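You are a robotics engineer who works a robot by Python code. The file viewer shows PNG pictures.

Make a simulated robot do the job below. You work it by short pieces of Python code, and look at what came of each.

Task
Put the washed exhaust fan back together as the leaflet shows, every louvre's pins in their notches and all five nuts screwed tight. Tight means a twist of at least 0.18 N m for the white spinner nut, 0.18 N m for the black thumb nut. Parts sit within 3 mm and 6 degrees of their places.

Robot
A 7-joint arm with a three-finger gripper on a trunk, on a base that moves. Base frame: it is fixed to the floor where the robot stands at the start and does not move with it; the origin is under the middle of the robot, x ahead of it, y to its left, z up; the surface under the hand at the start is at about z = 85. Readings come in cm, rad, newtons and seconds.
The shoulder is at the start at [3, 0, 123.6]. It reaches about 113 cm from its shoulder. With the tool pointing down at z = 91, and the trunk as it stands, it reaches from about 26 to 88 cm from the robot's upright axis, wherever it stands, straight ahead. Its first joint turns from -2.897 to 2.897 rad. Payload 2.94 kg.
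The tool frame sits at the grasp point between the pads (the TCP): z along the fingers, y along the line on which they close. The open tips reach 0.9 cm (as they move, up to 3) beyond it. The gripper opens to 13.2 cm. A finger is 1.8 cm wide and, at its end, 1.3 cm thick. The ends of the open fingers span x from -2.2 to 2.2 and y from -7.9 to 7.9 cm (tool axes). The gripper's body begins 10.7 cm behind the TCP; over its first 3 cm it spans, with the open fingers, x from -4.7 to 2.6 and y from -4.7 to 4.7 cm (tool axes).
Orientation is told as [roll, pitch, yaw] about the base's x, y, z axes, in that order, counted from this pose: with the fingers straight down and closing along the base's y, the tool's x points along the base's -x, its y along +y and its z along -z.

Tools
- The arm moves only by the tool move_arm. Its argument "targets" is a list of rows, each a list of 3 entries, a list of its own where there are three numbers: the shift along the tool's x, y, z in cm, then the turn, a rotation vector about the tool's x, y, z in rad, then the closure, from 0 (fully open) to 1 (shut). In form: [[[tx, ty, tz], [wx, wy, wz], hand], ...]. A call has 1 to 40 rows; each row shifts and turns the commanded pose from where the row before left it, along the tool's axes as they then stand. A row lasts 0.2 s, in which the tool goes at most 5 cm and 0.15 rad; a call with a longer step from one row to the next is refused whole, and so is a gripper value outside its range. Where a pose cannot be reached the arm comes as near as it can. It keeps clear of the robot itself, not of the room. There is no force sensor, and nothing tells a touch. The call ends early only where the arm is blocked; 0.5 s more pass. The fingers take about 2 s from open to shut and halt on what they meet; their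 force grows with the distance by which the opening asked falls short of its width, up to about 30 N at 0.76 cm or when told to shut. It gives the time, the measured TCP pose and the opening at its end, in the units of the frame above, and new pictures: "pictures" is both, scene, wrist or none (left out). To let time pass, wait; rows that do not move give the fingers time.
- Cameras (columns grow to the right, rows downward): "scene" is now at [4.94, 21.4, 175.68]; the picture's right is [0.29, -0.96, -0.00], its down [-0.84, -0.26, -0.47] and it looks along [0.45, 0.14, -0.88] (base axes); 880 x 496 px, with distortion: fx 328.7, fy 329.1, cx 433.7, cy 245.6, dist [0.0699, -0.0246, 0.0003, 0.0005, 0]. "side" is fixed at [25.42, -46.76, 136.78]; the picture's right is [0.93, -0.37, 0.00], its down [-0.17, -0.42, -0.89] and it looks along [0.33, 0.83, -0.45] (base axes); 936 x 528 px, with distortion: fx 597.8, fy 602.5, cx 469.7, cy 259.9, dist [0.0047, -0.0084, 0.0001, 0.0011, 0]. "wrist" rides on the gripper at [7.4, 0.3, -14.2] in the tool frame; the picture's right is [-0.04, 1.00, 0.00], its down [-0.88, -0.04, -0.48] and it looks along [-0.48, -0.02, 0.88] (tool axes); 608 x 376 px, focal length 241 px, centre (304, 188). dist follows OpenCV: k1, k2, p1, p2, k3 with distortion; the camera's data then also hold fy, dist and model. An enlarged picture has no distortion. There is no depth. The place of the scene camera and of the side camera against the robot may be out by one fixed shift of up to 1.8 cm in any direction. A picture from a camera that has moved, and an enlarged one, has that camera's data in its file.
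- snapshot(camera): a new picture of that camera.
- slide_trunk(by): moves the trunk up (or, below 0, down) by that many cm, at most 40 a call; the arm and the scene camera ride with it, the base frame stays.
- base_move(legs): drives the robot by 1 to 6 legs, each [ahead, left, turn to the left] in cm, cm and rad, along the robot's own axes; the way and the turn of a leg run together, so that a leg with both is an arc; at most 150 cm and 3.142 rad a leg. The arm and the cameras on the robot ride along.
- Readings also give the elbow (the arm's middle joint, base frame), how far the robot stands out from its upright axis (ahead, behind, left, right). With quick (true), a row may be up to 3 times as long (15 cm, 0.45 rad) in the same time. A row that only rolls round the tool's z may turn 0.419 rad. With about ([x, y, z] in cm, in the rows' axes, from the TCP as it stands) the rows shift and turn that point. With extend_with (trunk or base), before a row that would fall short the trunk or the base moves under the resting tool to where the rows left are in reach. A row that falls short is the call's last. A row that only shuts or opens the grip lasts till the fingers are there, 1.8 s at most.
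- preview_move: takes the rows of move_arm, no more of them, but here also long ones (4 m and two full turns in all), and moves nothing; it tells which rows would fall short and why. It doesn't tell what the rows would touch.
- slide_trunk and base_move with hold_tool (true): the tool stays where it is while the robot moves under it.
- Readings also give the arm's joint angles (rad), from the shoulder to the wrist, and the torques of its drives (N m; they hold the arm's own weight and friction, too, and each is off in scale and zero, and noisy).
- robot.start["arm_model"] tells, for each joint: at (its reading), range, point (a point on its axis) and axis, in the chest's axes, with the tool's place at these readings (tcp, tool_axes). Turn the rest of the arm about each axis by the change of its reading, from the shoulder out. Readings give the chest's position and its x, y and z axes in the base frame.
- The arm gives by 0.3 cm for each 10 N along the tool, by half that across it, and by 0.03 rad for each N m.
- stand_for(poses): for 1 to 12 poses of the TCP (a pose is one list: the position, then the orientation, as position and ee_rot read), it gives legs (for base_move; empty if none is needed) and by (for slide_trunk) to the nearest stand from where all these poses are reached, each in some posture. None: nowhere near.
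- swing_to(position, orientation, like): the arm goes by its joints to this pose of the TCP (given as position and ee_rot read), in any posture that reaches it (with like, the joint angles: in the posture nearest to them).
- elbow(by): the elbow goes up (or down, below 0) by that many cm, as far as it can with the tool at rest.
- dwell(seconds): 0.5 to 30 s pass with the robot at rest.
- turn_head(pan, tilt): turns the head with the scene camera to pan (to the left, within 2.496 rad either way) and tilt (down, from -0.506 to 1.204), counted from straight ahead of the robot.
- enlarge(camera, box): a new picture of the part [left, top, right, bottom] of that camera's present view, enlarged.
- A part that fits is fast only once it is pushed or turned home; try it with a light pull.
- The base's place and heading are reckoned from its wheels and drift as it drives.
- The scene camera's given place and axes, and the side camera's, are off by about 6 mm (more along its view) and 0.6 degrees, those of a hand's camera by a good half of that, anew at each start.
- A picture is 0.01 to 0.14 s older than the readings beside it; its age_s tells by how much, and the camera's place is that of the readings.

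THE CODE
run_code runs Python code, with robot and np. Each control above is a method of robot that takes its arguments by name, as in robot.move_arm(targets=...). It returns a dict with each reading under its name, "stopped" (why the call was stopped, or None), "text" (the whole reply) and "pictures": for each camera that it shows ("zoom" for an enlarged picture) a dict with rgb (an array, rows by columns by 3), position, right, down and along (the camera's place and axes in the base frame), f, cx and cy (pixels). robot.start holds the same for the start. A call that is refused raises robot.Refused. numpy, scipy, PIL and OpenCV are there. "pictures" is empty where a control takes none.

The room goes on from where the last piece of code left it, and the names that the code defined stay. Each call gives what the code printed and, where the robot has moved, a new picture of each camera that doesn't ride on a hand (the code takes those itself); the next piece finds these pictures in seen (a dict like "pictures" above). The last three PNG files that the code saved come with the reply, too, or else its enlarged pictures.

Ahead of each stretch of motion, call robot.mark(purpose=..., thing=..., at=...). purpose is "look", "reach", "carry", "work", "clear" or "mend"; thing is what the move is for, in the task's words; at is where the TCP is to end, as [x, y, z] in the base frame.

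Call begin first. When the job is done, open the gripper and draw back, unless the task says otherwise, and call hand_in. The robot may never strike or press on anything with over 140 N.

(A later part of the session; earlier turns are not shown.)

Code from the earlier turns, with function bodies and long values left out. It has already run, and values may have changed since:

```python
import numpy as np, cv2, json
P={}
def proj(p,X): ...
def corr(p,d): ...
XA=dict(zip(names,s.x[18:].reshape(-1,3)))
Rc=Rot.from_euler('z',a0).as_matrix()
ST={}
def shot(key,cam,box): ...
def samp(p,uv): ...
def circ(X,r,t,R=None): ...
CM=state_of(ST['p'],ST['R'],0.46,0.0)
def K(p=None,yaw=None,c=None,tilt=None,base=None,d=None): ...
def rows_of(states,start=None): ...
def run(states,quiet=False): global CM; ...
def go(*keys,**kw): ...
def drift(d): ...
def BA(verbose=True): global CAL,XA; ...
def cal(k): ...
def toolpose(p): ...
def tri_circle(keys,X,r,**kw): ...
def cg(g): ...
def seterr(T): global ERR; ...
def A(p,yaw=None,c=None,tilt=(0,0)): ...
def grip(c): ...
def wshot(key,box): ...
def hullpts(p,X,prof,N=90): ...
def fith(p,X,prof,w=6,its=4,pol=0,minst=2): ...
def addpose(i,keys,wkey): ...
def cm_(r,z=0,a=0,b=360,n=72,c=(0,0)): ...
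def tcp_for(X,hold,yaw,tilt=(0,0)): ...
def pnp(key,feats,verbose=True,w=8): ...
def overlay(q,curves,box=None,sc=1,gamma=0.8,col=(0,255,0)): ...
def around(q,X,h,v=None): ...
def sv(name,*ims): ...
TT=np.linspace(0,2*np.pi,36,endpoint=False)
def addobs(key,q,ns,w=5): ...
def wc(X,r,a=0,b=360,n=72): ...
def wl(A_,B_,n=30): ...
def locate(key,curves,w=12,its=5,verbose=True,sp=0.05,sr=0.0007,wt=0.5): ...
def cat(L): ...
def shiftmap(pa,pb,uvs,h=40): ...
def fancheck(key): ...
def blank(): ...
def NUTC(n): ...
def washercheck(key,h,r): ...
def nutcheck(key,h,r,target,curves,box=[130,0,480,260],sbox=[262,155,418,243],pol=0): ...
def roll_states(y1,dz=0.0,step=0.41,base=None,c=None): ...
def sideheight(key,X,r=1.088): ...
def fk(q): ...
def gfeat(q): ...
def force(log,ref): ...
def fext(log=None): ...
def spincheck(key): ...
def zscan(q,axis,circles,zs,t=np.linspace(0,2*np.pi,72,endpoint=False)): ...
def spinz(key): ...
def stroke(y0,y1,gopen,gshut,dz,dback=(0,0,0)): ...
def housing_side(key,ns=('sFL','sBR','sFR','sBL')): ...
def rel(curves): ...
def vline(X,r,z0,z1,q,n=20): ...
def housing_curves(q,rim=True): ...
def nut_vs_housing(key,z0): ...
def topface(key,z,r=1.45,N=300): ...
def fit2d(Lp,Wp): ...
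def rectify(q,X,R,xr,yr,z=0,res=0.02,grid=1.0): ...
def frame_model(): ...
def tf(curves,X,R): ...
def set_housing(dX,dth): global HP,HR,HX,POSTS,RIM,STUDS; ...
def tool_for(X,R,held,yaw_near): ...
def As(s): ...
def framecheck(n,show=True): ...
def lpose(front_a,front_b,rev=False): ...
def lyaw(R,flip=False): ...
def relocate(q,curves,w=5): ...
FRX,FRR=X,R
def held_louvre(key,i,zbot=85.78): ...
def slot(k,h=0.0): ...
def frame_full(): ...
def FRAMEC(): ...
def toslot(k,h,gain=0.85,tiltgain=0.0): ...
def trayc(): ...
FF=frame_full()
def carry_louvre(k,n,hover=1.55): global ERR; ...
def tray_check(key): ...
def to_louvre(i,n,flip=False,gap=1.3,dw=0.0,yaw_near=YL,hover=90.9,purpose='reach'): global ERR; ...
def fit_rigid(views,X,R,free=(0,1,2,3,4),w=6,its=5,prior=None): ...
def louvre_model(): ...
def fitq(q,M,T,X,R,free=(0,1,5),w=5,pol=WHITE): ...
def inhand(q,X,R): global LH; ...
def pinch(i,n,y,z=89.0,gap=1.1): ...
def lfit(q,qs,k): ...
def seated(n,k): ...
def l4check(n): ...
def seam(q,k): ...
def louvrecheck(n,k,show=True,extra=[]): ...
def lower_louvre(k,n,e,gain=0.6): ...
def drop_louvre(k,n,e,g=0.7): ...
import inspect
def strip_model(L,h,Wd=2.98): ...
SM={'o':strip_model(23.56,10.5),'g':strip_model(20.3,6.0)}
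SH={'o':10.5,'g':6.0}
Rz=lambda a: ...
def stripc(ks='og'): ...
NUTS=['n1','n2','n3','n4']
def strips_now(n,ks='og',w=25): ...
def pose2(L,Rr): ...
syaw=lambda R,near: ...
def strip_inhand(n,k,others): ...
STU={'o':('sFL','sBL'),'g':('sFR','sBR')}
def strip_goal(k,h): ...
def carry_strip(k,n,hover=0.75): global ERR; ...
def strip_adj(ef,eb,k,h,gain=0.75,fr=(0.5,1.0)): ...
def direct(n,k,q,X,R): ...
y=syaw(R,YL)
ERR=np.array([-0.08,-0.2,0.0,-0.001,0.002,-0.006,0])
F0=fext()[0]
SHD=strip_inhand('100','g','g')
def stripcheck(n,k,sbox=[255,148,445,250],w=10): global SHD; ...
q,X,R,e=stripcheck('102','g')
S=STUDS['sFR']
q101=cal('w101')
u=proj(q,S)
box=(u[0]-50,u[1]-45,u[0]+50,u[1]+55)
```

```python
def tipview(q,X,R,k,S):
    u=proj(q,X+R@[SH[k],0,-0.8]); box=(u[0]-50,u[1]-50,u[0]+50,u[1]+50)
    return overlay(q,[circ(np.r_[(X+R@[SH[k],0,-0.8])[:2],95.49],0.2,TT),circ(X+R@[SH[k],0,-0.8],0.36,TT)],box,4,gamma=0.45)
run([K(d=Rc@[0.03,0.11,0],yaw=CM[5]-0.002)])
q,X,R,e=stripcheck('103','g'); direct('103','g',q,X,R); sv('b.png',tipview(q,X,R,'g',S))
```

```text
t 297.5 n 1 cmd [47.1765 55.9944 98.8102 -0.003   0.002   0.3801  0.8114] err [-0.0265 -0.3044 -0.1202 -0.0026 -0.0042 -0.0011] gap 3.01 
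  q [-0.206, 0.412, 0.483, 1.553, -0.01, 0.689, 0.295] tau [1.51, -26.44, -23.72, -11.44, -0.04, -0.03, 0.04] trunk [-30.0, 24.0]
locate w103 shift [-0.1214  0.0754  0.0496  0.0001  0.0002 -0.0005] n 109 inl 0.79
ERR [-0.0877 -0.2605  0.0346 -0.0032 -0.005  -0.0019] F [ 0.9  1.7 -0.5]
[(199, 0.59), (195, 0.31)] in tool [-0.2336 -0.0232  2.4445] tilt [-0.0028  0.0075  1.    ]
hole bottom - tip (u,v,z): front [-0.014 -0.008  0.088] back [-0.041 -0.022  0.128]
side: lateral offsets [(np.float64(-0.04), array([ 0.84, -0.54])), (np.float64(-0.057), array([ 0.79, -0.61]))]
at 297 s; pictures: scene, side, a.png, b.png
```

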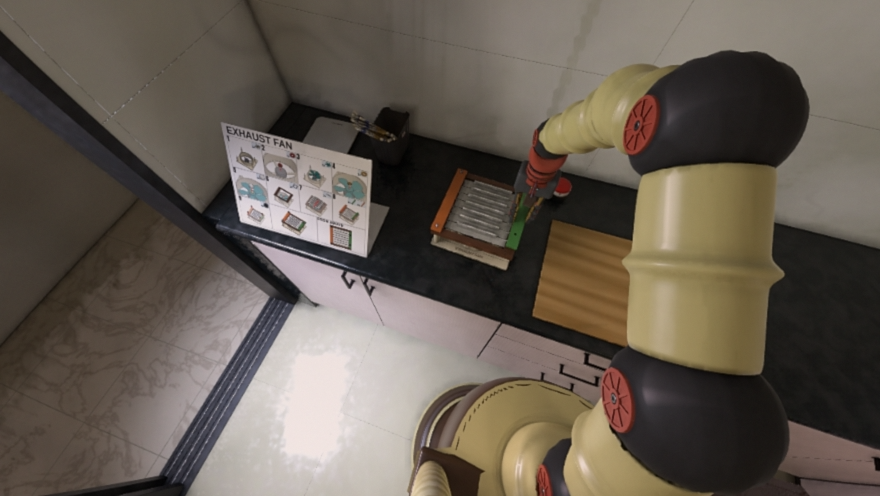

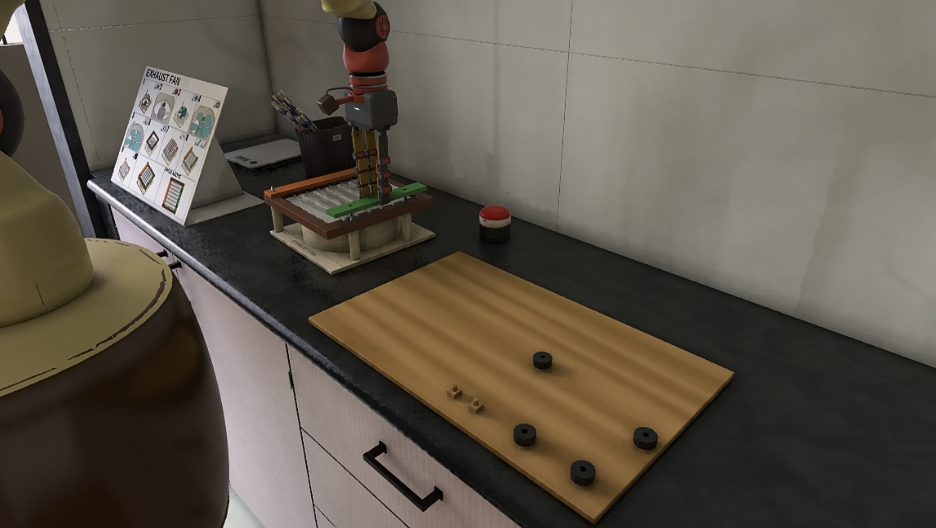

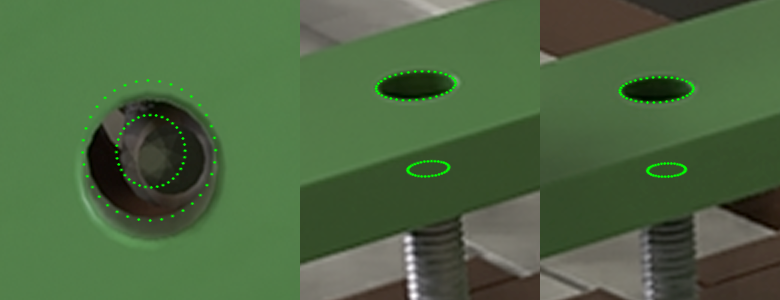

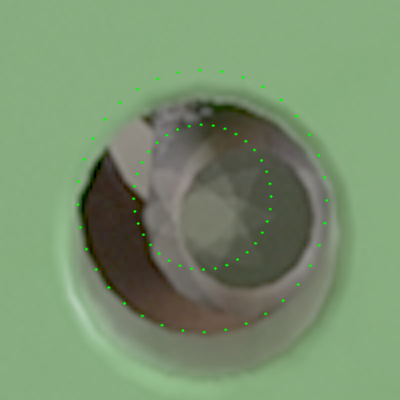

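```python
F0=fext()[0]; d=Rc@np.array([0.04,0.07,0])
run([K(d=d+[0,0,-z]) for z in (0.04,0.18,0.4,0.7)]); print(fext()[0]-F0,ST['p'])
if (fext()[0]-F0)[2]<3:
    run([K(d=[0,0,-z]) for z in (0.45,0.85,1.1,1.2)]); print(fext()[0]-F0,ST['p'])
q,X,R,e=stripcheck('104','g')
```

```text
t 298.7 n 4 cmd [47.1854 56.0745 98.1102 -0.003   0.002   0.3801  0.8114] err [-0.0054 -0.3745  0.0498 -0.0033 -0.0024 -0.0011] gap 3.01 
  q [-0.208, 0.422, 0.489, 1.548, -0.01, 0.679, 0.295] tau [0.91, -27.69, -23.42, -10.87, -0.14, -0.18, 0.07] trunk [-30.0, 24.0]
[ 0.0136 -0.0427 -0.4157] [47.18 55.7  98.16]
t 299.8 n 4 cmd [47.1854 56.0745 96.9102 -0.003   0.002   0.3801  0.8114] err [-0.1054 -0.3245  0.0398  0.0038  0.0015 -0.0031] gap 3.01 
  q [-0.204, 0.438, 0.497, 1.545, 0.002, 0.66, 0.284] tau [1.07, -26.19, -22.18, -9.7, -0.18, -0.02, 0.11] trunk [-30.0, 24.0]
[0.86   0.0902 1.6317] [47.08 55.75 96.95]
locate w104 shift [-0.023   0.061   0.015  -0.0002 -0.0001  0.    ] n 111 inl 0.78
ERR [-0.1275 -0.227   0.037   0.0024  0.0011 -0.0027] F [1.8 1.7 1.1]
[(193, 0.6), (194, 0.46)] in tool [-0.2281 -0.0256  2.4583] tilt [-0.0021  0.0003  1.    ]
hole bottom - tip (u,v,z): front [-0.012  0.134 -1.819] back [-0.039  0.114 -1.789]
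at 300 s; pictures: scene, side, b.png
```

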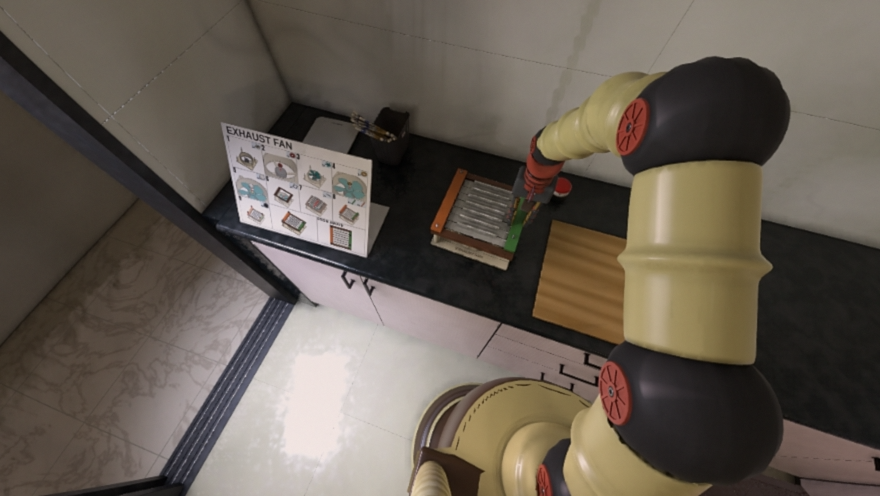

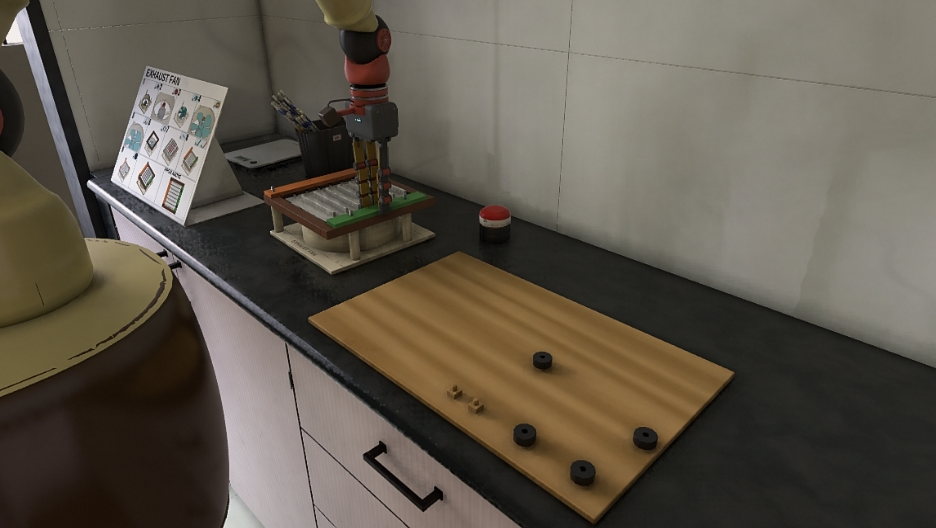

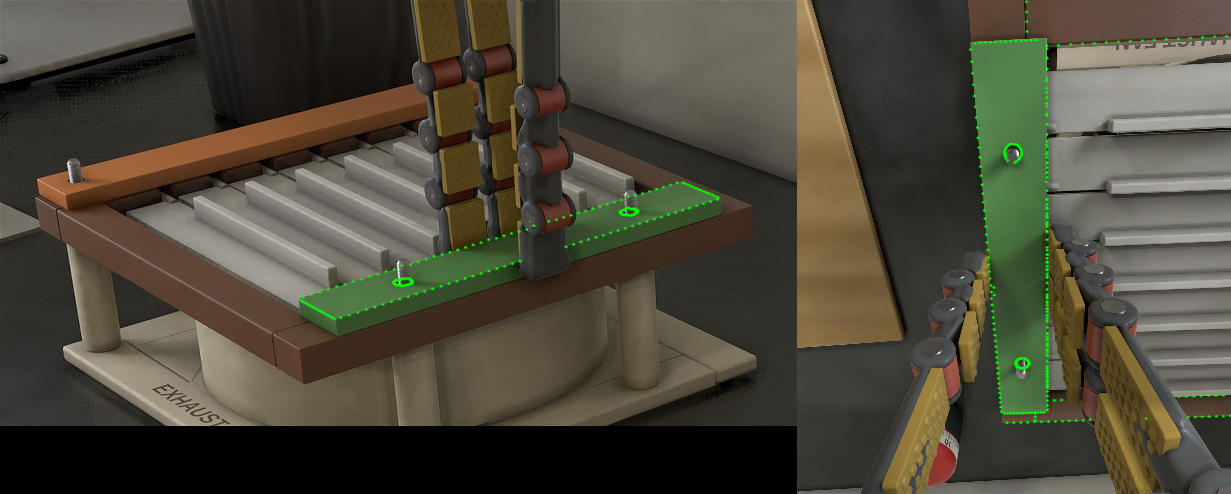

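```python
shot('s105','side',[500,410,620,495]); shot('s105b','side',[520,340,665,455]); shot('c105','scene',[243,198,283,228])
qs=cal('s105'); qb=cal('s105b')
sv('a.png',overlay(qs,[circ(XA[n],0.335,TT) for n in NUTS],None,1,gamma=0.5)); sv('b.png',overlay(qb,[circ(XA[n],0.335,TT) for n in NUTS],None,1,gamma=0.5)); sv('c.png',overlay(cal('c105'),[],None,1,gamma=0.8))
print([(n,XA[n],XA[n]@Rc) for n in NUTS])
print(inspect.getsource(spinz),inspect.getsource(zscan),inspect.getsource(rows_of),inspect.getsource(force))
```

```text
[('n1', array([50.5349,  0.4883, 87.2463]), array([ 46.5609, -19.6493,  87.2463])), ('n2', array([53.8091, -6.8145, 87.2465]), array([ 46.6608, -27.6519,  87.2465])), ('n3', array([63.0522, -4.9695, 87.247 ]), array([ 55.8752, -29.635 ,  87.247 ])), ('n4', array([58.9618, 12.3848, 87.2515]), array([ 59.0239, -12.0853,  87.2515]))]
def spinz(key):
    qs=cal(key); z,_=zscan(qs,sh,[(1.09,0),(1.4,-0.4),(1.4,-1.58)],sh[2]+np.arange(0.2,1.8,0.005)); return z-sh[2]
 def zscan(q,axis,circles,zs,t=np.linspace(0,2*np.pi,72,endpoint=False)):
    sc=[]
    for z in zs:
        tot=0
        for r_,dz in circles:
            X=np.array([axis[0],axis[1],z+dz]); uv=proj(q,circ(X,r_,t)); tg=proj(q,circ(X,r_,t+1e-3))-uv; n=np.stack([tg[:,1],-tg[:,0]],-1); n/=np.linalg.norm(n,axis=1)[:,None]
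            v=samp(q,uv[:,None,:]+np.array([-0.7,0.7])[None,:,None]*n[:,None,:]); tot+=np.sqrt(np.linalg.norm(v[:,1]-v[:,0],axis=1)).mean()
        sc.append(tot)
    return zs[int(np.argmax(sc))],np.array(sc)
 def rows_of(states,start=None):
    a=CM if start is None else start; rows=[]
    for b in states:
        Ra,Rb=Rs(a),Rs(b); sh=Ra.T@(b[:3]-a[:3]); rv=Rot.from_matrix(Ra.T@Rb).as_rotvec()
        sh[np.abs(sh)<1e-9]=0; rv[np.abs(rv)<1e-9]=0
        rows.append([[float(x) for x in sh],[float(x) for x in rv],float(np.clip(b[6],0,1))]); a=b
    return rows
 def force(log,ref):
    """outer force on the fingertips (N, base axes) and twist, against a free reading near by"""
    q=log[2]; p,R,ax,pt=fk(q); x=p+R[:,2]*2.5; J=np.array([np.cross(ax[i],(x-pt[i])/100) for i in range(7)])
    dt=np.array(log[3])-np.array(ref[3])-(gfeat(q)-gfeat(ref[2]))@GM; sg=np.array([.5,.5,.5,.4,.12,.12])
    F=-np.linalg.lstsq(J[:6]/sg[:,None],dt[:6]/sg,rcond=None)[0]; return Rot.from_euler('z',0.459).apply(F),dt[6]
at 300 s; pictures: a.png, b.png, c.png
```

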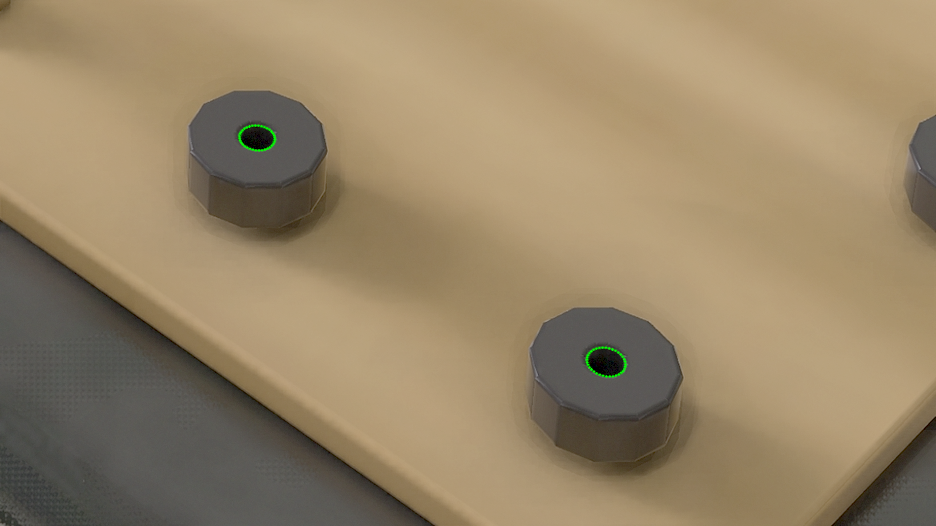

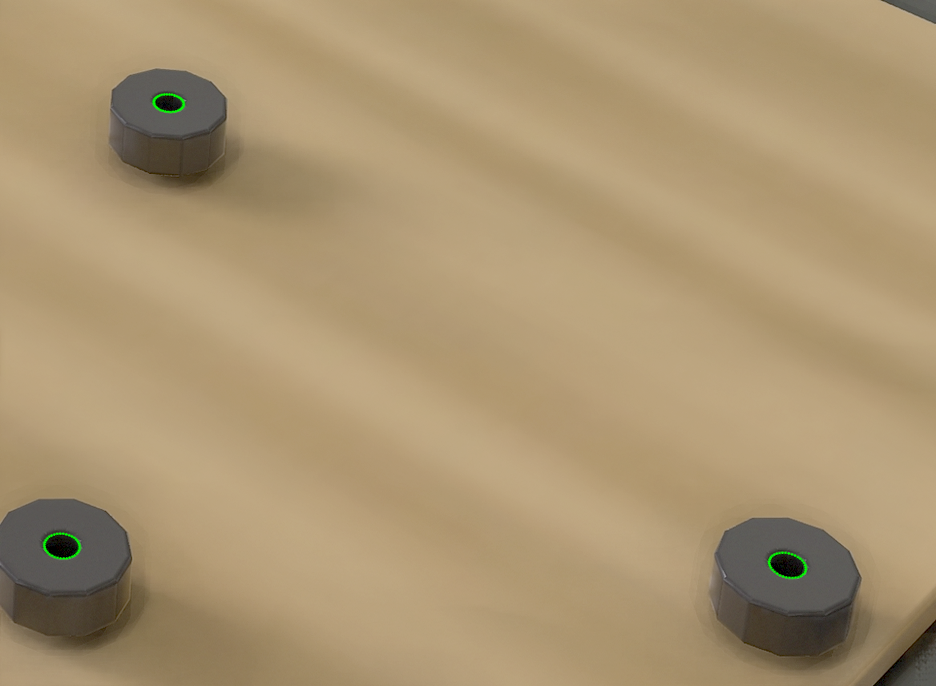

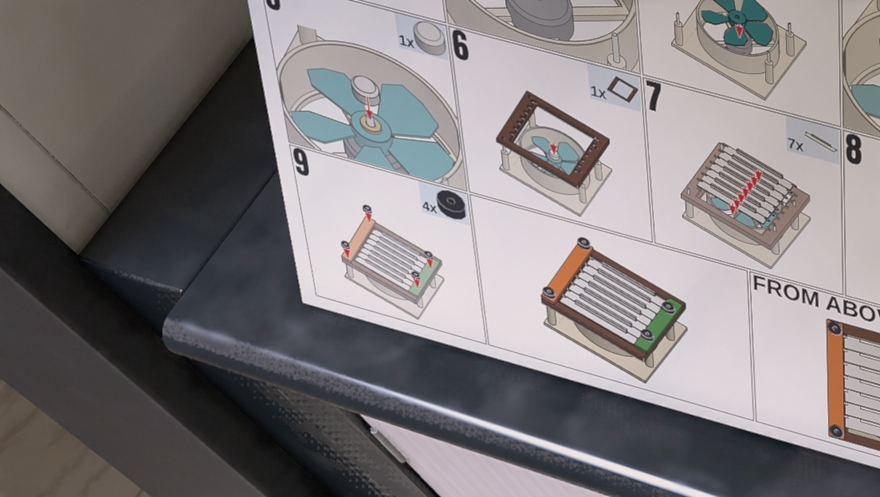

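```python
def gon(R,z,ph=0.0,n=6,sel=None):
    out=[]
    for i in range(12):
        if sel is not None and not sel(ph+(i+0.5)*np.pi/6): continue
        a,b=ph+i*np.pi/6,ph+(i+1)*np.pi/6; A_=np.array([R*np.cos(a),R*np.sin(a),z]); B_=np.array([R*np.cos(b),R*np.sin(b),z]); out.append(wl(A_+(B_-A_)*0.15,A_+(B_-A_)*0.85,n))
    return cat(out)
def gonscore(q,X,M,T):
    uv=proj(q,M+X); tg=proj(q,M+X+1e-2*T)-uv; n=np.stack([tg[:,1],-tg[:,0]],-1); n/=np.linalg.norm(n,axis=1)[:,None]
    v=samp(q,uv[:,None,:]+np.array([-0.7,0.7])[None,:,None]*n[:,None,:]); return np.linalg.norm(v[:,1]-v[:,0],axis=1).mean()
NPH={}; ims=[]
for n in NUTS:
    qq=qs if n in('n1','n2') else qb; X=XA[n]; v=np.arctan2(*(X-qq['position'])[1::-1])
    best=max((gonscore(qq,X,*gon(R,-0.03,ph,sel=lambda a:np.cos(a-v)>0)),R,ph) for R in np.arange(1.2,1.6,0.01) for ph in np.arange(0,np.pi/6,0.02))
    _,R,ph=best; bz=max((gonscore(qq,X,*gon(R,z,ph,sel=lambda a:np.cos(a-v)<0)),z) for z in np.arange(-1.7,-0.7,0.01)); NPH[n]=ph
    print(n,best,bz); ims.append(overlay(qq,[gon(R,-0.03,ph)[0]+X,gon(R,bz[1],ph)[0]+X],around(qq,X-[0,0,0.7],90,90),2,gamma=0.45))
sv('a.png',*ims[:4])
shot('s105c','side',[435,375,495,420]); sv('b.png',overlay(cal('s105c'),[],None,1,gamma=0.7))
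```

```text
n1 (np.float32(40.046852), np.float64(1.36), np.float64(0.42)) (np.float32(10.807118), np.float64(-0.9999999999999993))
n2 (np.float32(39.119335), np.float64(1.35), np.float64(0.4)) (np.float32(10.195831), np.float64(-1.0199999999999994))
n3 (np.float32(43.383335), np.float64(1.36), np.float64(0.44)) (np.float32(11.429265), np.float64(-0.9999999999999993))
n4 (np.float32(53.219032), np.float64(1.36), np.float64(0.28)) (np.float32(11.297281), np.float64(-1.0099999999999993))
at 300 s; pictures: a.png, b.png
```

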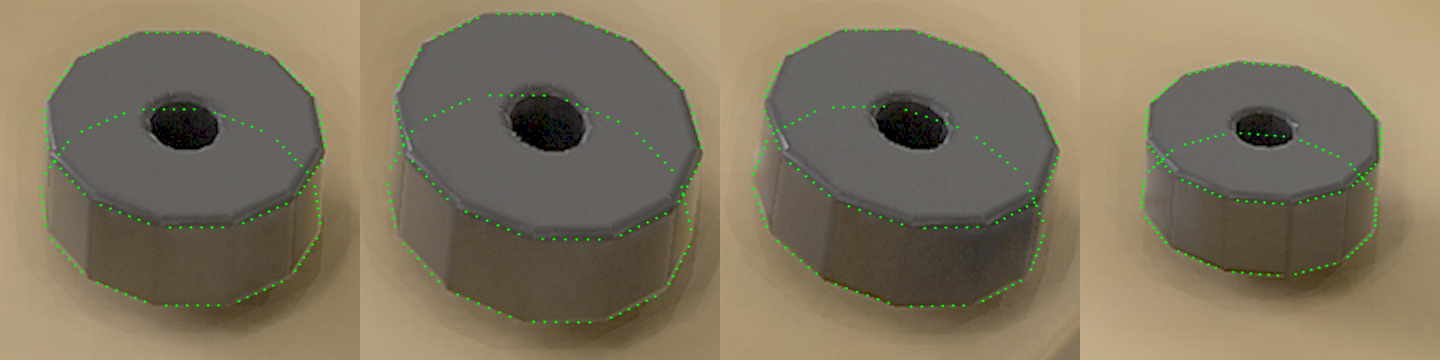

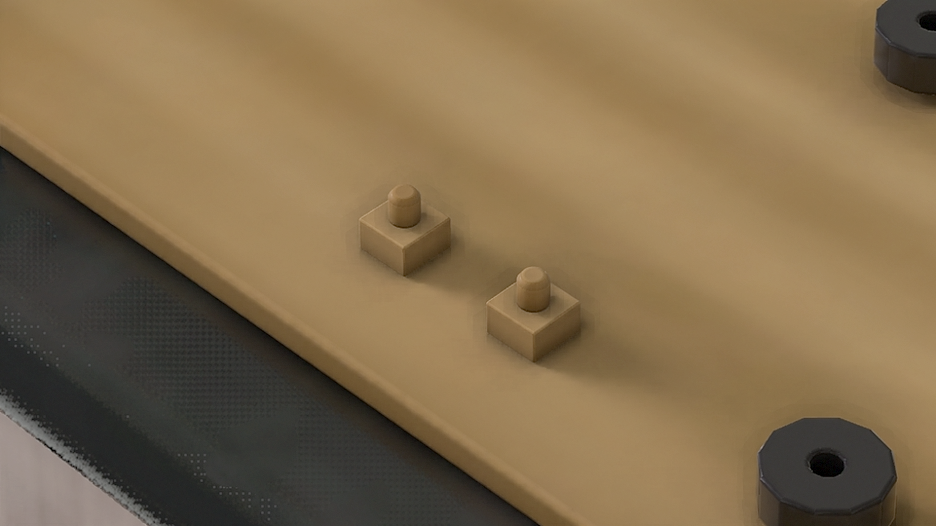

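```python
print([j['range'] for j in robot.start['arm_model']['joints']] if 'joints' in robot.start['arm_model'] else robot.start['arm_model'])
BASE=np.array([-2.18,17.93]); bearing=lambda X:np.arctan2(X[1]-BASE[1],X[0]-BASE[0])
KM=cat([gon(1.36,-0.03,0.0),cm_(0.335,0,n=36)])
def knob_in(q,X,ph,w=14,free=(0,1,5)):
    X2,R2,st,dat=fit_rigid([(q,*KM,1,0)],X,Rz(ph),free=free,w=w,its=7); _,Mo,e,n,_=dat[0]; r=((proj(q,Mo@R2.T+X2)-e)*n).sum(1)
    return X2,R2,(np.abs(r)<1.5).sum()/len(KM[0])
def to_nut(n,key,yaw_near,gap=3.8,hover=91.2):
    global ERR
    X=XA[n]; y=NPH[n]+np.pi/12; y+=np.pi/6*np.round((yaw_near-y)/(np.pi/6)); y0=CM[5]
    robot.mark(purpose='reach',thing='black thumb nut',at=[X[0],X[1],89.45])
    ERR=np.array([-0.08,-0.2,0.0,-0.001,0.002,0.004*np.sign(y-y0),0])
    go(K(p=[CM[0],CM[1],101.8],yaw=y0+(y-y0)*0.05),K(p=(CM[:3]*0.35+X*0.65)*[1,1,0]+[0,0,101.3],yaw=y0+(y-y0)*0.65,c=cg(gap)),A([X[0],X[1],95.0],y0+(y-y0)*0.96,cg(gap)),A([X[0],X[1],hover],y,cg(gap)),v=4.6,w=0.148,blend=3)
    wshot('w'+key,[230,90,380,230]); q=cal('w'+key); Tp,TR=q['T']
    X2,R2,inl=knob_in(q,X,NPH[n],w=22); seterr((Tp-(X2-X),TR)); print('nut seen off by',(X2-X).round(3),'phase',np.arctan2(R2[1,0],R2[0,0])-NPH[n],'inl',round(inl,2),'ERR',ERR[:6])
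    sv('a.png',overlay(q,[KM[0]@R2.T+X2],None,0.6,gamma=0.5)); return y,inl
robot.mark(purpose='clear',thing='green strip',at=[CM[0],CM[1],101.5])
grip(cg(4.0))
y,inl=to_nut('n4','106',1.65)
```

```text
{'at': [-0.01501, 0.02461, 0.37472, 1.91148, 0.0, 0.82833, 0.01501], 'range': [[-2.86234, 2.86234], [-1.46608, 2.05949], [-0.45379, 1.65806], [0.03491, 2.56563], [-2.86234, 2.86234], [-2.00713, 2.00713], [-3.00197, 3.00197]], 'point': [[2.62, -0.11, -17.68], [2.55, -0.13, 0.12], [3.02, -0.14, 22.47], [15.48, 0.03, 41.5], [28.05, 0.22, 35.71], [48.85, 0.55, 16.85], [48.89, 0.56, 9.85]], 'axis': [[0.0036, 0.001, -1.0], [-0.0151, 0.9999, 0.001], [-0.0151, 0.9999, 0.001], [-0.0151, 0.9999, 0.001], [0.7408, 0.0118, -0.6717], [-0.0151, 0.9999, 0.0009], [0.0061, 0.001, -1.0]], 'slides': [False, False, False, False, False, False, False], 'tcp': [49.01, 0.58, -9.94], 'tool_axes': [[-1.0, -0.0001, -0.0061], [-0.0001, 1.0, 0.001], [0.0061, 0.001, -1.0]]}
t 300.6 n 1 cmd [47.1854 56.0745 96.9102 -0.003   0.002   0.3801  0.6939] err [-0.1454 -0.3745 -0.0702  0.0019  0.0008 -0.0011] gap 4.01 
  q [-0.206, 0.44, 0.497, 1.543, 0.0, 0.661, 0.286] tau [1.27, -27.55, -23.23, -10.38, -0.03, -0.1, 0.03] trunk [-30.0, 24.0]
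t 304.6 n 14 cmd [59.0418 12.5848 91.2     0.001  -0.002   1.585   0.7091] err [-0.0318 -0.0948 -0.05   -0.001  -0.002  -0.005 ] gap 3.85 
  q [0.576, 0.503, 0.553, 1.515, 0.005, 0.565, -1.7] tau [1.39, -27.33, -23.06, -10.04, -0.07, -0.03, 0.03] trunk [-30.0, 24.0]
nut seen off by [ 0.127 -0.1    0.   ] phase -0.03555720590950276 inl 0.89 ERR [-0.1647  0.0087 -0.0185  0.0007 -0.0005 -0.005 ]
at 305 s; pictures: scene, side, a.png
```

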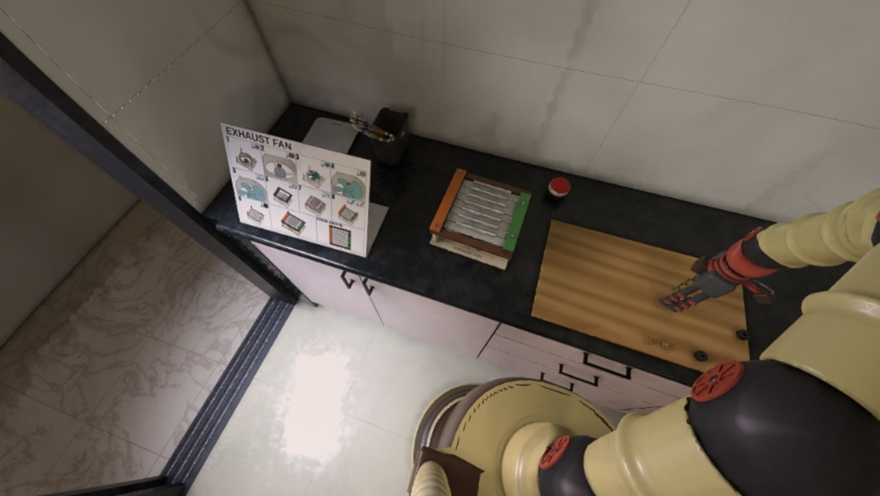

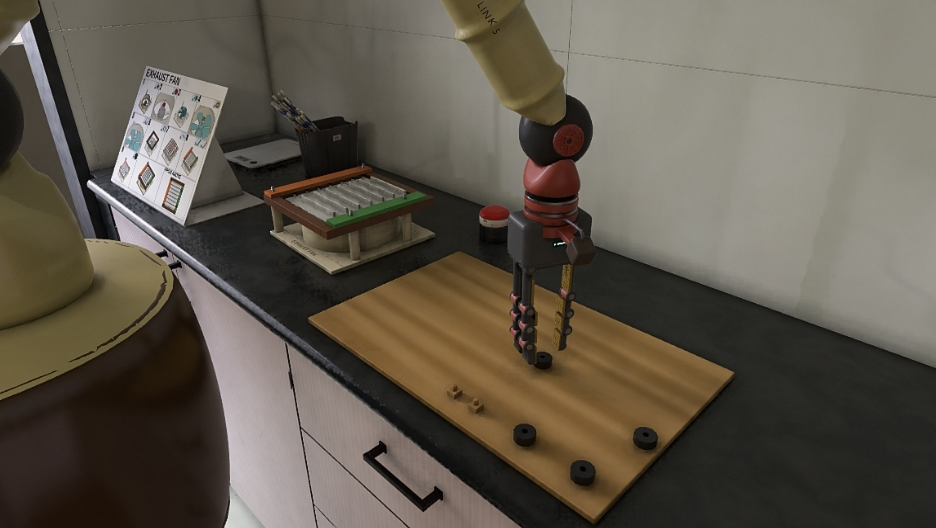

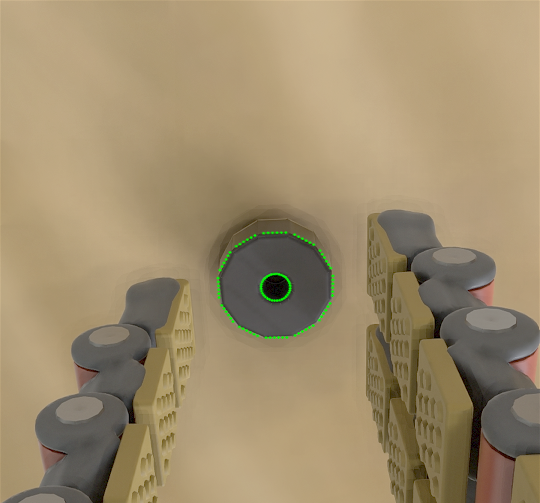

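```python
shot('s107','side',[255,148,445,250]); shot('c107','scene',[420,162,545,262]); qs=cal('s107'); qc=cal('c107')
SPF={}
for k in 'og':
    X,R=strip_goal(k,-1.79); MM=cat(SM[k][:4])
    X,R,st,dat=fit_rigid([(qs,*MM,1,0),(qc,*MM,1,0)],X,R,free=(0,1,2,5),w=4); SPF[k]=(X,R); print(k,st,X,[((X+R@[s*SH[k],0,0]-STUDS[nm])@Rc).round(3) for s,nm in zip((1,-1),STU[k])])
    X,R,st,dat=fit_rigid([(qs,*MM,1,0)],X,R,free=(0,1,5),w=4); print('  side only',st,[((X+R@[s*SH[k],0,0]-STUDS[nm])@Rc).round(3) for s,nm in zip((1,-1),STU[k])])
sv('a.png',*[overlay(qs,[circ(STUDS[nm],0.2,TT)],around(qs,STUDS[nm]-[0,0,0.4],35,35),4) for nm in STUDS])
sv('b.png',*[overlay(qc,[circ(STUDS[nm],0.2,TT)],around(qc,STUDS[nm]-[0,0,0.4],25,25),6) for nm in STUDS])
sv('c.png',overlay(qc,[c[0] for k in 'og' for c in tf(SM[k][:4],*SPF[k])],None,1))
```

```text
o [(128, 0.09), (128, 0.13)] [39.5975 75.5327 94.503 ] [array([ 0.03 , -0.018, -0.989]), array([ 0.018, -0.055, -0.992])]
  side only [(128, 0.08)] [array([ 0.096, -0.016, -0.989]), array([ 0.084, -0.069, -0.992])]
g [(128, 0.08), (128, 0.4)] [47.2022 55.8443 94.5055] [array([-0.102,  0.104, -0.989]), array([-0.129,  0.085, -0.985])]
  side only [(128, 0.08)] [array([-0.119,  0.105, -0.989]), array([-0.147,  0.08 , -0.985])]
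at 305 s; pictures: a.png, b.png, c.png
```

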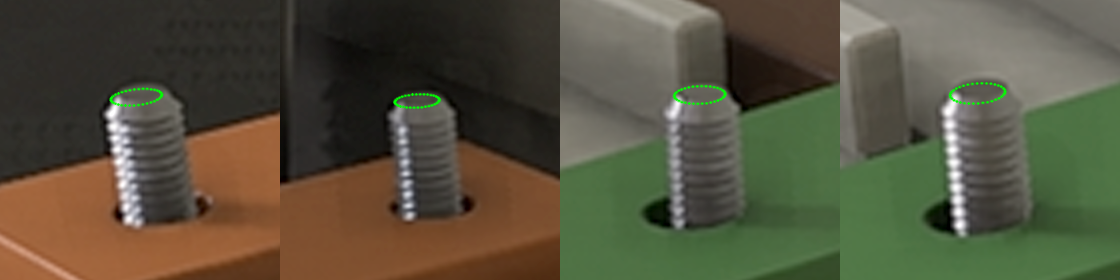

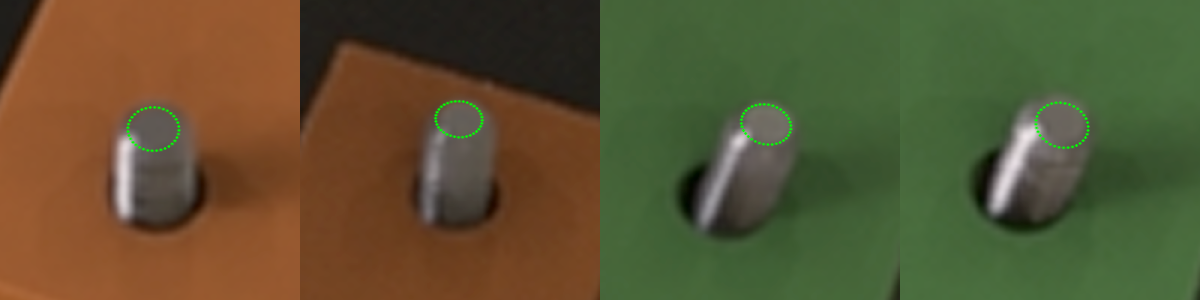

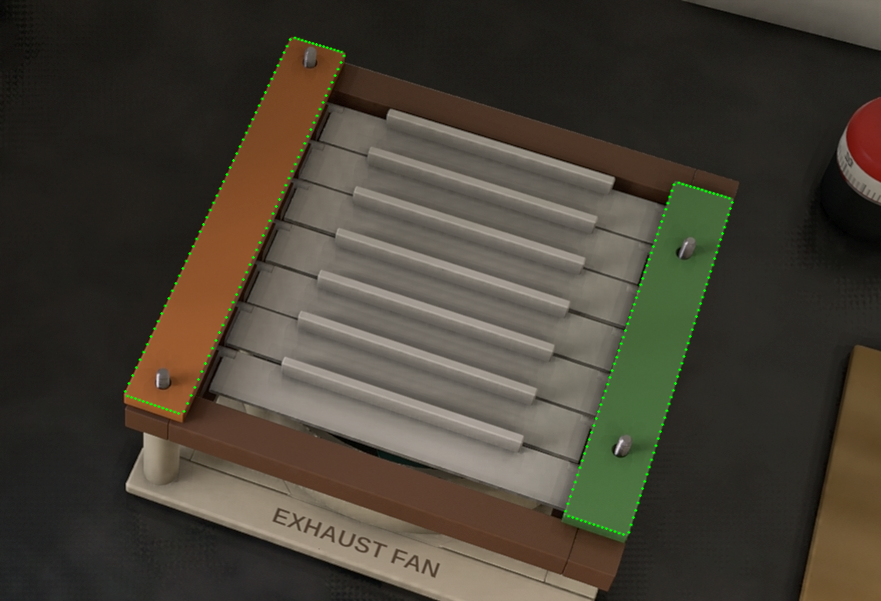

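```python
for nm,dx in (('sFL',0.04),('sBL',0.03),('sBR',0.02),('sFR',0.015)): STUDS[nm]=STUDS[nm]+[dx,0,0]
def grip_nut(n,key,y,z=89.45):
    X=XA[n]; F0=fext()[0]; go(A([X[0],X[1],z],y,CM[6]),v=1.2); print('dF',fext()[0]-F0); grip(cg(2.1))
    wshot('w'+key,[230,90,380,230]); q=cal('w'+key); Tp,TR=q['T']
    X2,R2,inl=knob_in(q,X,NPH[n],w=14); h=TR.T@(X2-Tp); print('gap',ST['gap'],'nut top in tool',h.round(3),'inl',round(inl,2))
    sv('a.png',overlay(q,[KM[0]@R2.T+X2],None,0.6,gamma=0.5)); NUTS.remove(n); return h,TR.T@R2
NH=grip_nut('n4','108',y-0.02)
```

```text
t 305.8 n 4 cmd [59.1264 12.3761 89.4685 -0.0007  0.0005  1.574   0.7091] err [-0.2864 -0.3161  0.0215  0.0047  0.0025 -0.005 ] gap 3.85 
  q [0.585, 0.534, 0.56, 1.497, 0.007, 0.546, -1.702] tau [1.03, -28.44, -22.53, -9.45, -0.19, -0.18, 0.08] trunk [-30.0, 24.0]
dF [-0.0654  0.0831 -0.0885]
t 307.6 n 1 cmd [59.1264 12.3761 89.4685 -0.0007  0.0005  1.574   0.8379] err [-0.3164 -0.3061  0.0515 -0.0023 -0.0035 -0.004 ] gap 2.59 
  q [0.581, 0.531, 0.562, 1.501, -0.003, 0.541, -1.691] tau [1.24, -28.6, -22.72, -9.34, -0.07, -0.16, 0.03] trunk [-30.0, 24.0]
gap 2.59 nut top in tool [-0.288 -0.007  2.232] inl 0.95
at 308 s; pictures: scene, side, a.png
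```

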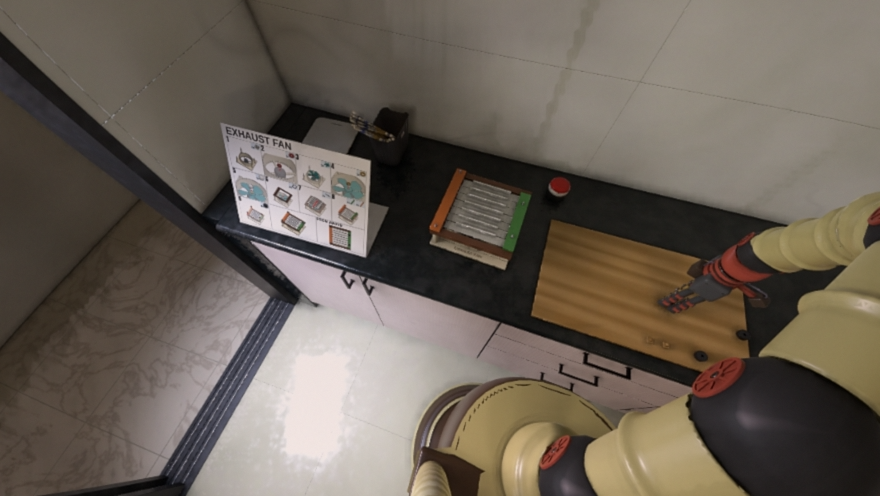

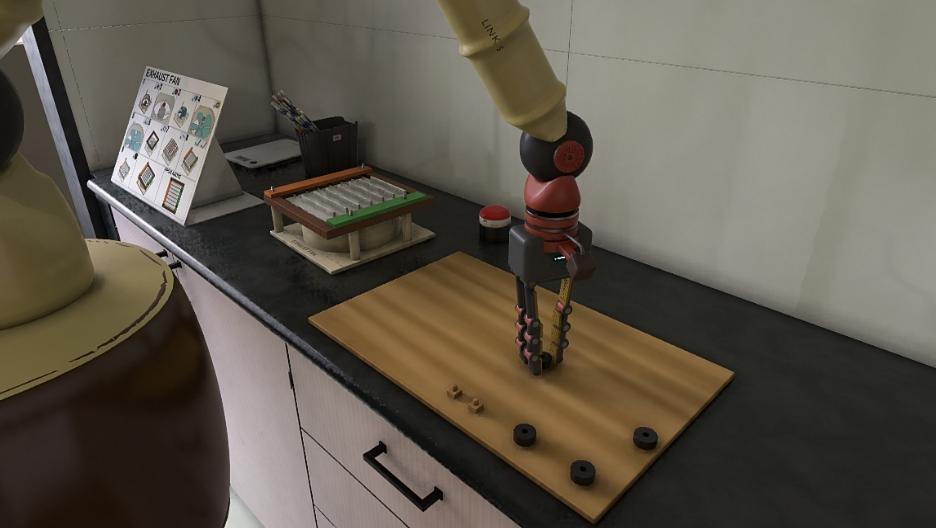

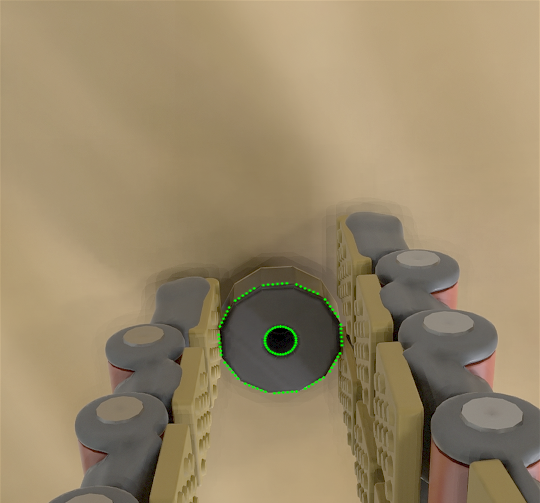

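```python
def FANC(skip=()):
    c=[cc for k in 'og' for cc in tf(SM[k][:4],*SPF[k])]
    return c+[wc(STUDS[n],0.2,n=16) for n in STUDS if n not in DONE and n not in skip]
DONE=set()
def carry_nut(nm,key,yaw,hover=4.8):
    global ERR
    S=STUDS[nm]; T=tcp_for(S+[0,0,hover+1.0],NH[0],yaw); y0=CM[5]; p0=CM[:3].copy()
    robot.mark(purpose='carry',thing='black thumb nut',at=[T[0],T[1],T[2]-hover-0.5])
    ERR=np.array([0.0,-0.2,0.05,0.0,0.0,0.004*np.sign(yaw-y0),0]); mid=p0*0.7+T*0.3; pre=T+(p0-T)*0.05
    go(K(d=[0,0,4.0]),K(p=[mid[0],mid[1],103.0],yaw=y0+(yaw-y0)*0.35),A([pre[0],pre[1],T[2]+1.5],y0+(yaw-y0)*0.95),A(T,yaw),v=4.6,w=0.148,blend=2.5)
def nutlook(nm,key,skip=(),box=[130,0,480,300],w=14):
    global NH
    wshot('w'+key,box); S=STUDS[nm]; qq=corr(P['s107'],CAL['dS']); u=proj(qq,S)/6+[255,148]
    shot('s'+key,'side',[int(u[0]-78),int(u[1]-55),int(u[0]+78),int(u[1]+33)]); qs=cal('s'+key)
    q=locate('w'+key,FANC(skip),w=w); Tp,TR=q['T']; print('ERR',seterr(q['T'])[:6],'F',fext()[0].round(1),round(fext()[1],3))
    X,R,st,dat=fit_rigid([(q,*KM,1,0)],Tp+TR@NH[0],TR@NH[1],free=(0,1,5),w=8,its=6); NH=(TR.T@(X-Tp),TR.T@R)
    e=X-S-[0,0,1.0]; print(st,'in tool',NH[0].round(3),'knob bottom - tip (x,y,z)',e.round(3))
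    sv('a.png',overlay(q,[q['e'],dat[0][2]],None,0.3,gamma=0.6),overlay(q,[circ(S,0.2,TT),KM[0]@R.T+X],around(q,(S+X)/2,170,260),1,gamma=0.6))
    sv('b.png',overlay(qs,[circ(S,0.2,TT),gon(1.36,-1.0,0)[0]@R.T+X],None,1,gamma=0.6))
    return q,X,R,e
carry_nut('sFR','109',3.53)
q,X,R,e=nutlook('sFR','109')
shot('s109t','side',[510,335,575,385]); sv('c.png',overlay(cal('s109t'),[],None,0.6))
```

```text
t 311.8 n 16 cmd [ 42.0441  53.8812 103.4763   0.       0.       3.526    0.8379] err [-0.0541 -0.3012  0.1637  0.0006  0.0013 -0.0048] gap 2.59 
  q [-0.232, 0.225, 0.518, 1.691, 0.003, 0.703, -2.831] tau [0.94, -22.66, -22.49, -11.51, -0.17, -0.04, 0.12] trunk [-30.0, 24.0]
locate w109 shift [-0.0901  0.0046 -0.0054  0.0001  0.0002 -0.    ] n 118 inl 0.81
ERR [-0.1448 -0.2824  0.1158  0.0006  0.0015 -0.006 ] F [-0.6  0.3  0.3] 0.05
[(108, 0.48)] in tool [-0.295 -0.005  2.232] knob bottom - tip (x,y,z) [-0.155 -0.082  4.866]
at 312 s; pictures: scene, side, a.png, b.png, c.png
```

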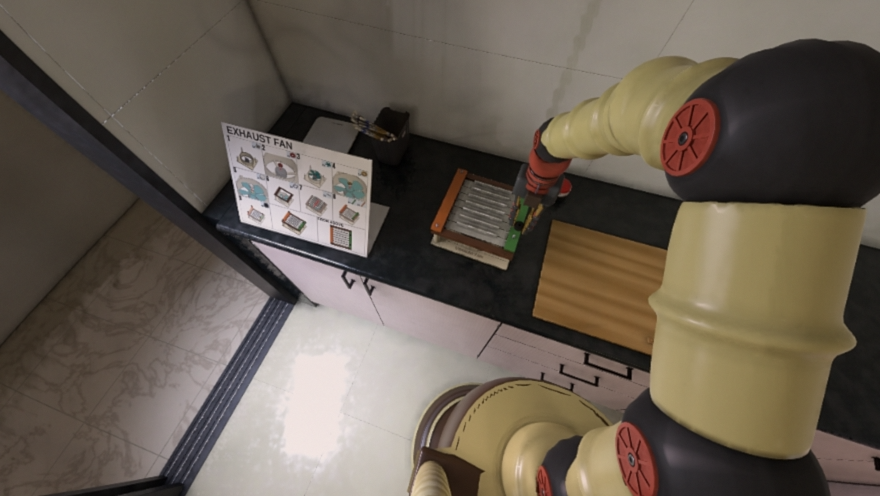

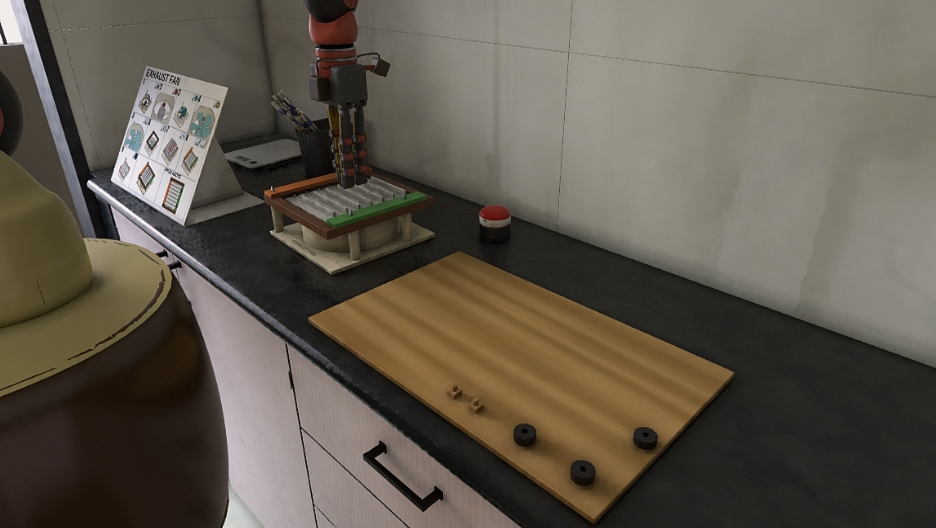

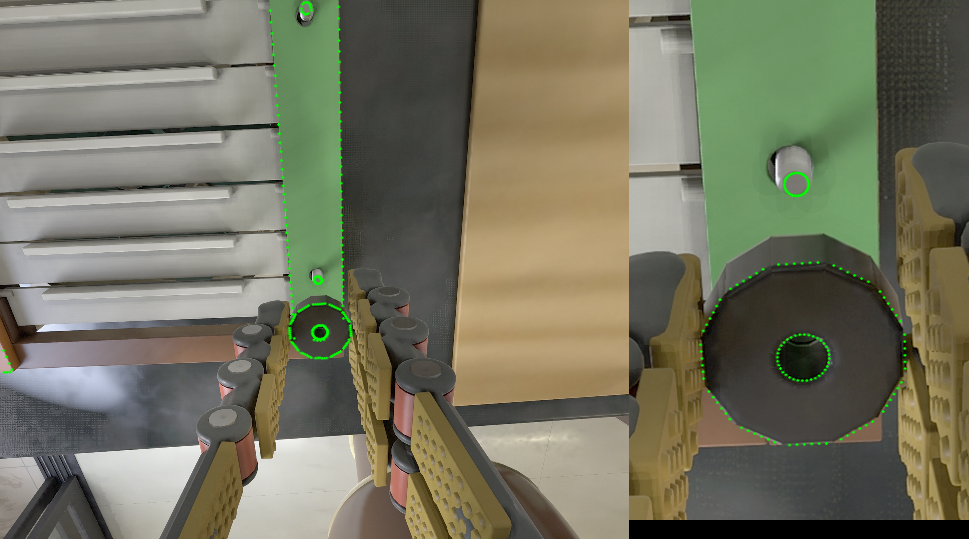

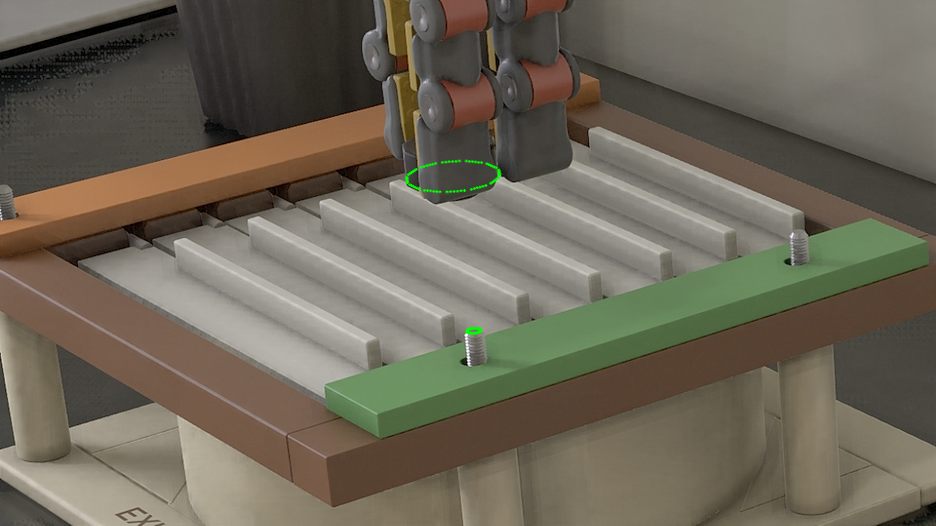

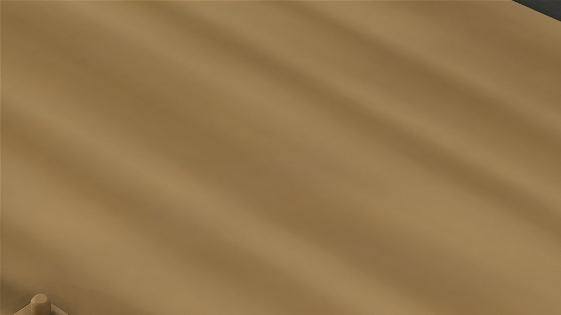

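```python
qs=cal('s109'); qc=shot('c109','scene',[490,200,560,245]); qc=cal('c109')
sv('a.png',overlay(qs,[],around(qs,X-[0,0,0.8],75,55),4,gamma=0.5),overlay(qs,[gon(1.36,-1.0,0)[0]@R.T+X,gon(1.36,-0.03,0)[0]@R.T+X,circ(X-[0,0,1.46],0.8,TT)],around(qs,X-[0,0,0.8],75,55),4,gamma=0.5))
sv('b.png',overlay(qc,[gon(1.36,-0.03,0)[0]@R.T+X,circ(STUDS['sFR'],0.2,TT),circ(X,0.335,TT)],around(qc,X-[0,0,2.5],130,110),3,gamma=0.5))
```

```text
at 312 s; pictures: a.png, b.png
```

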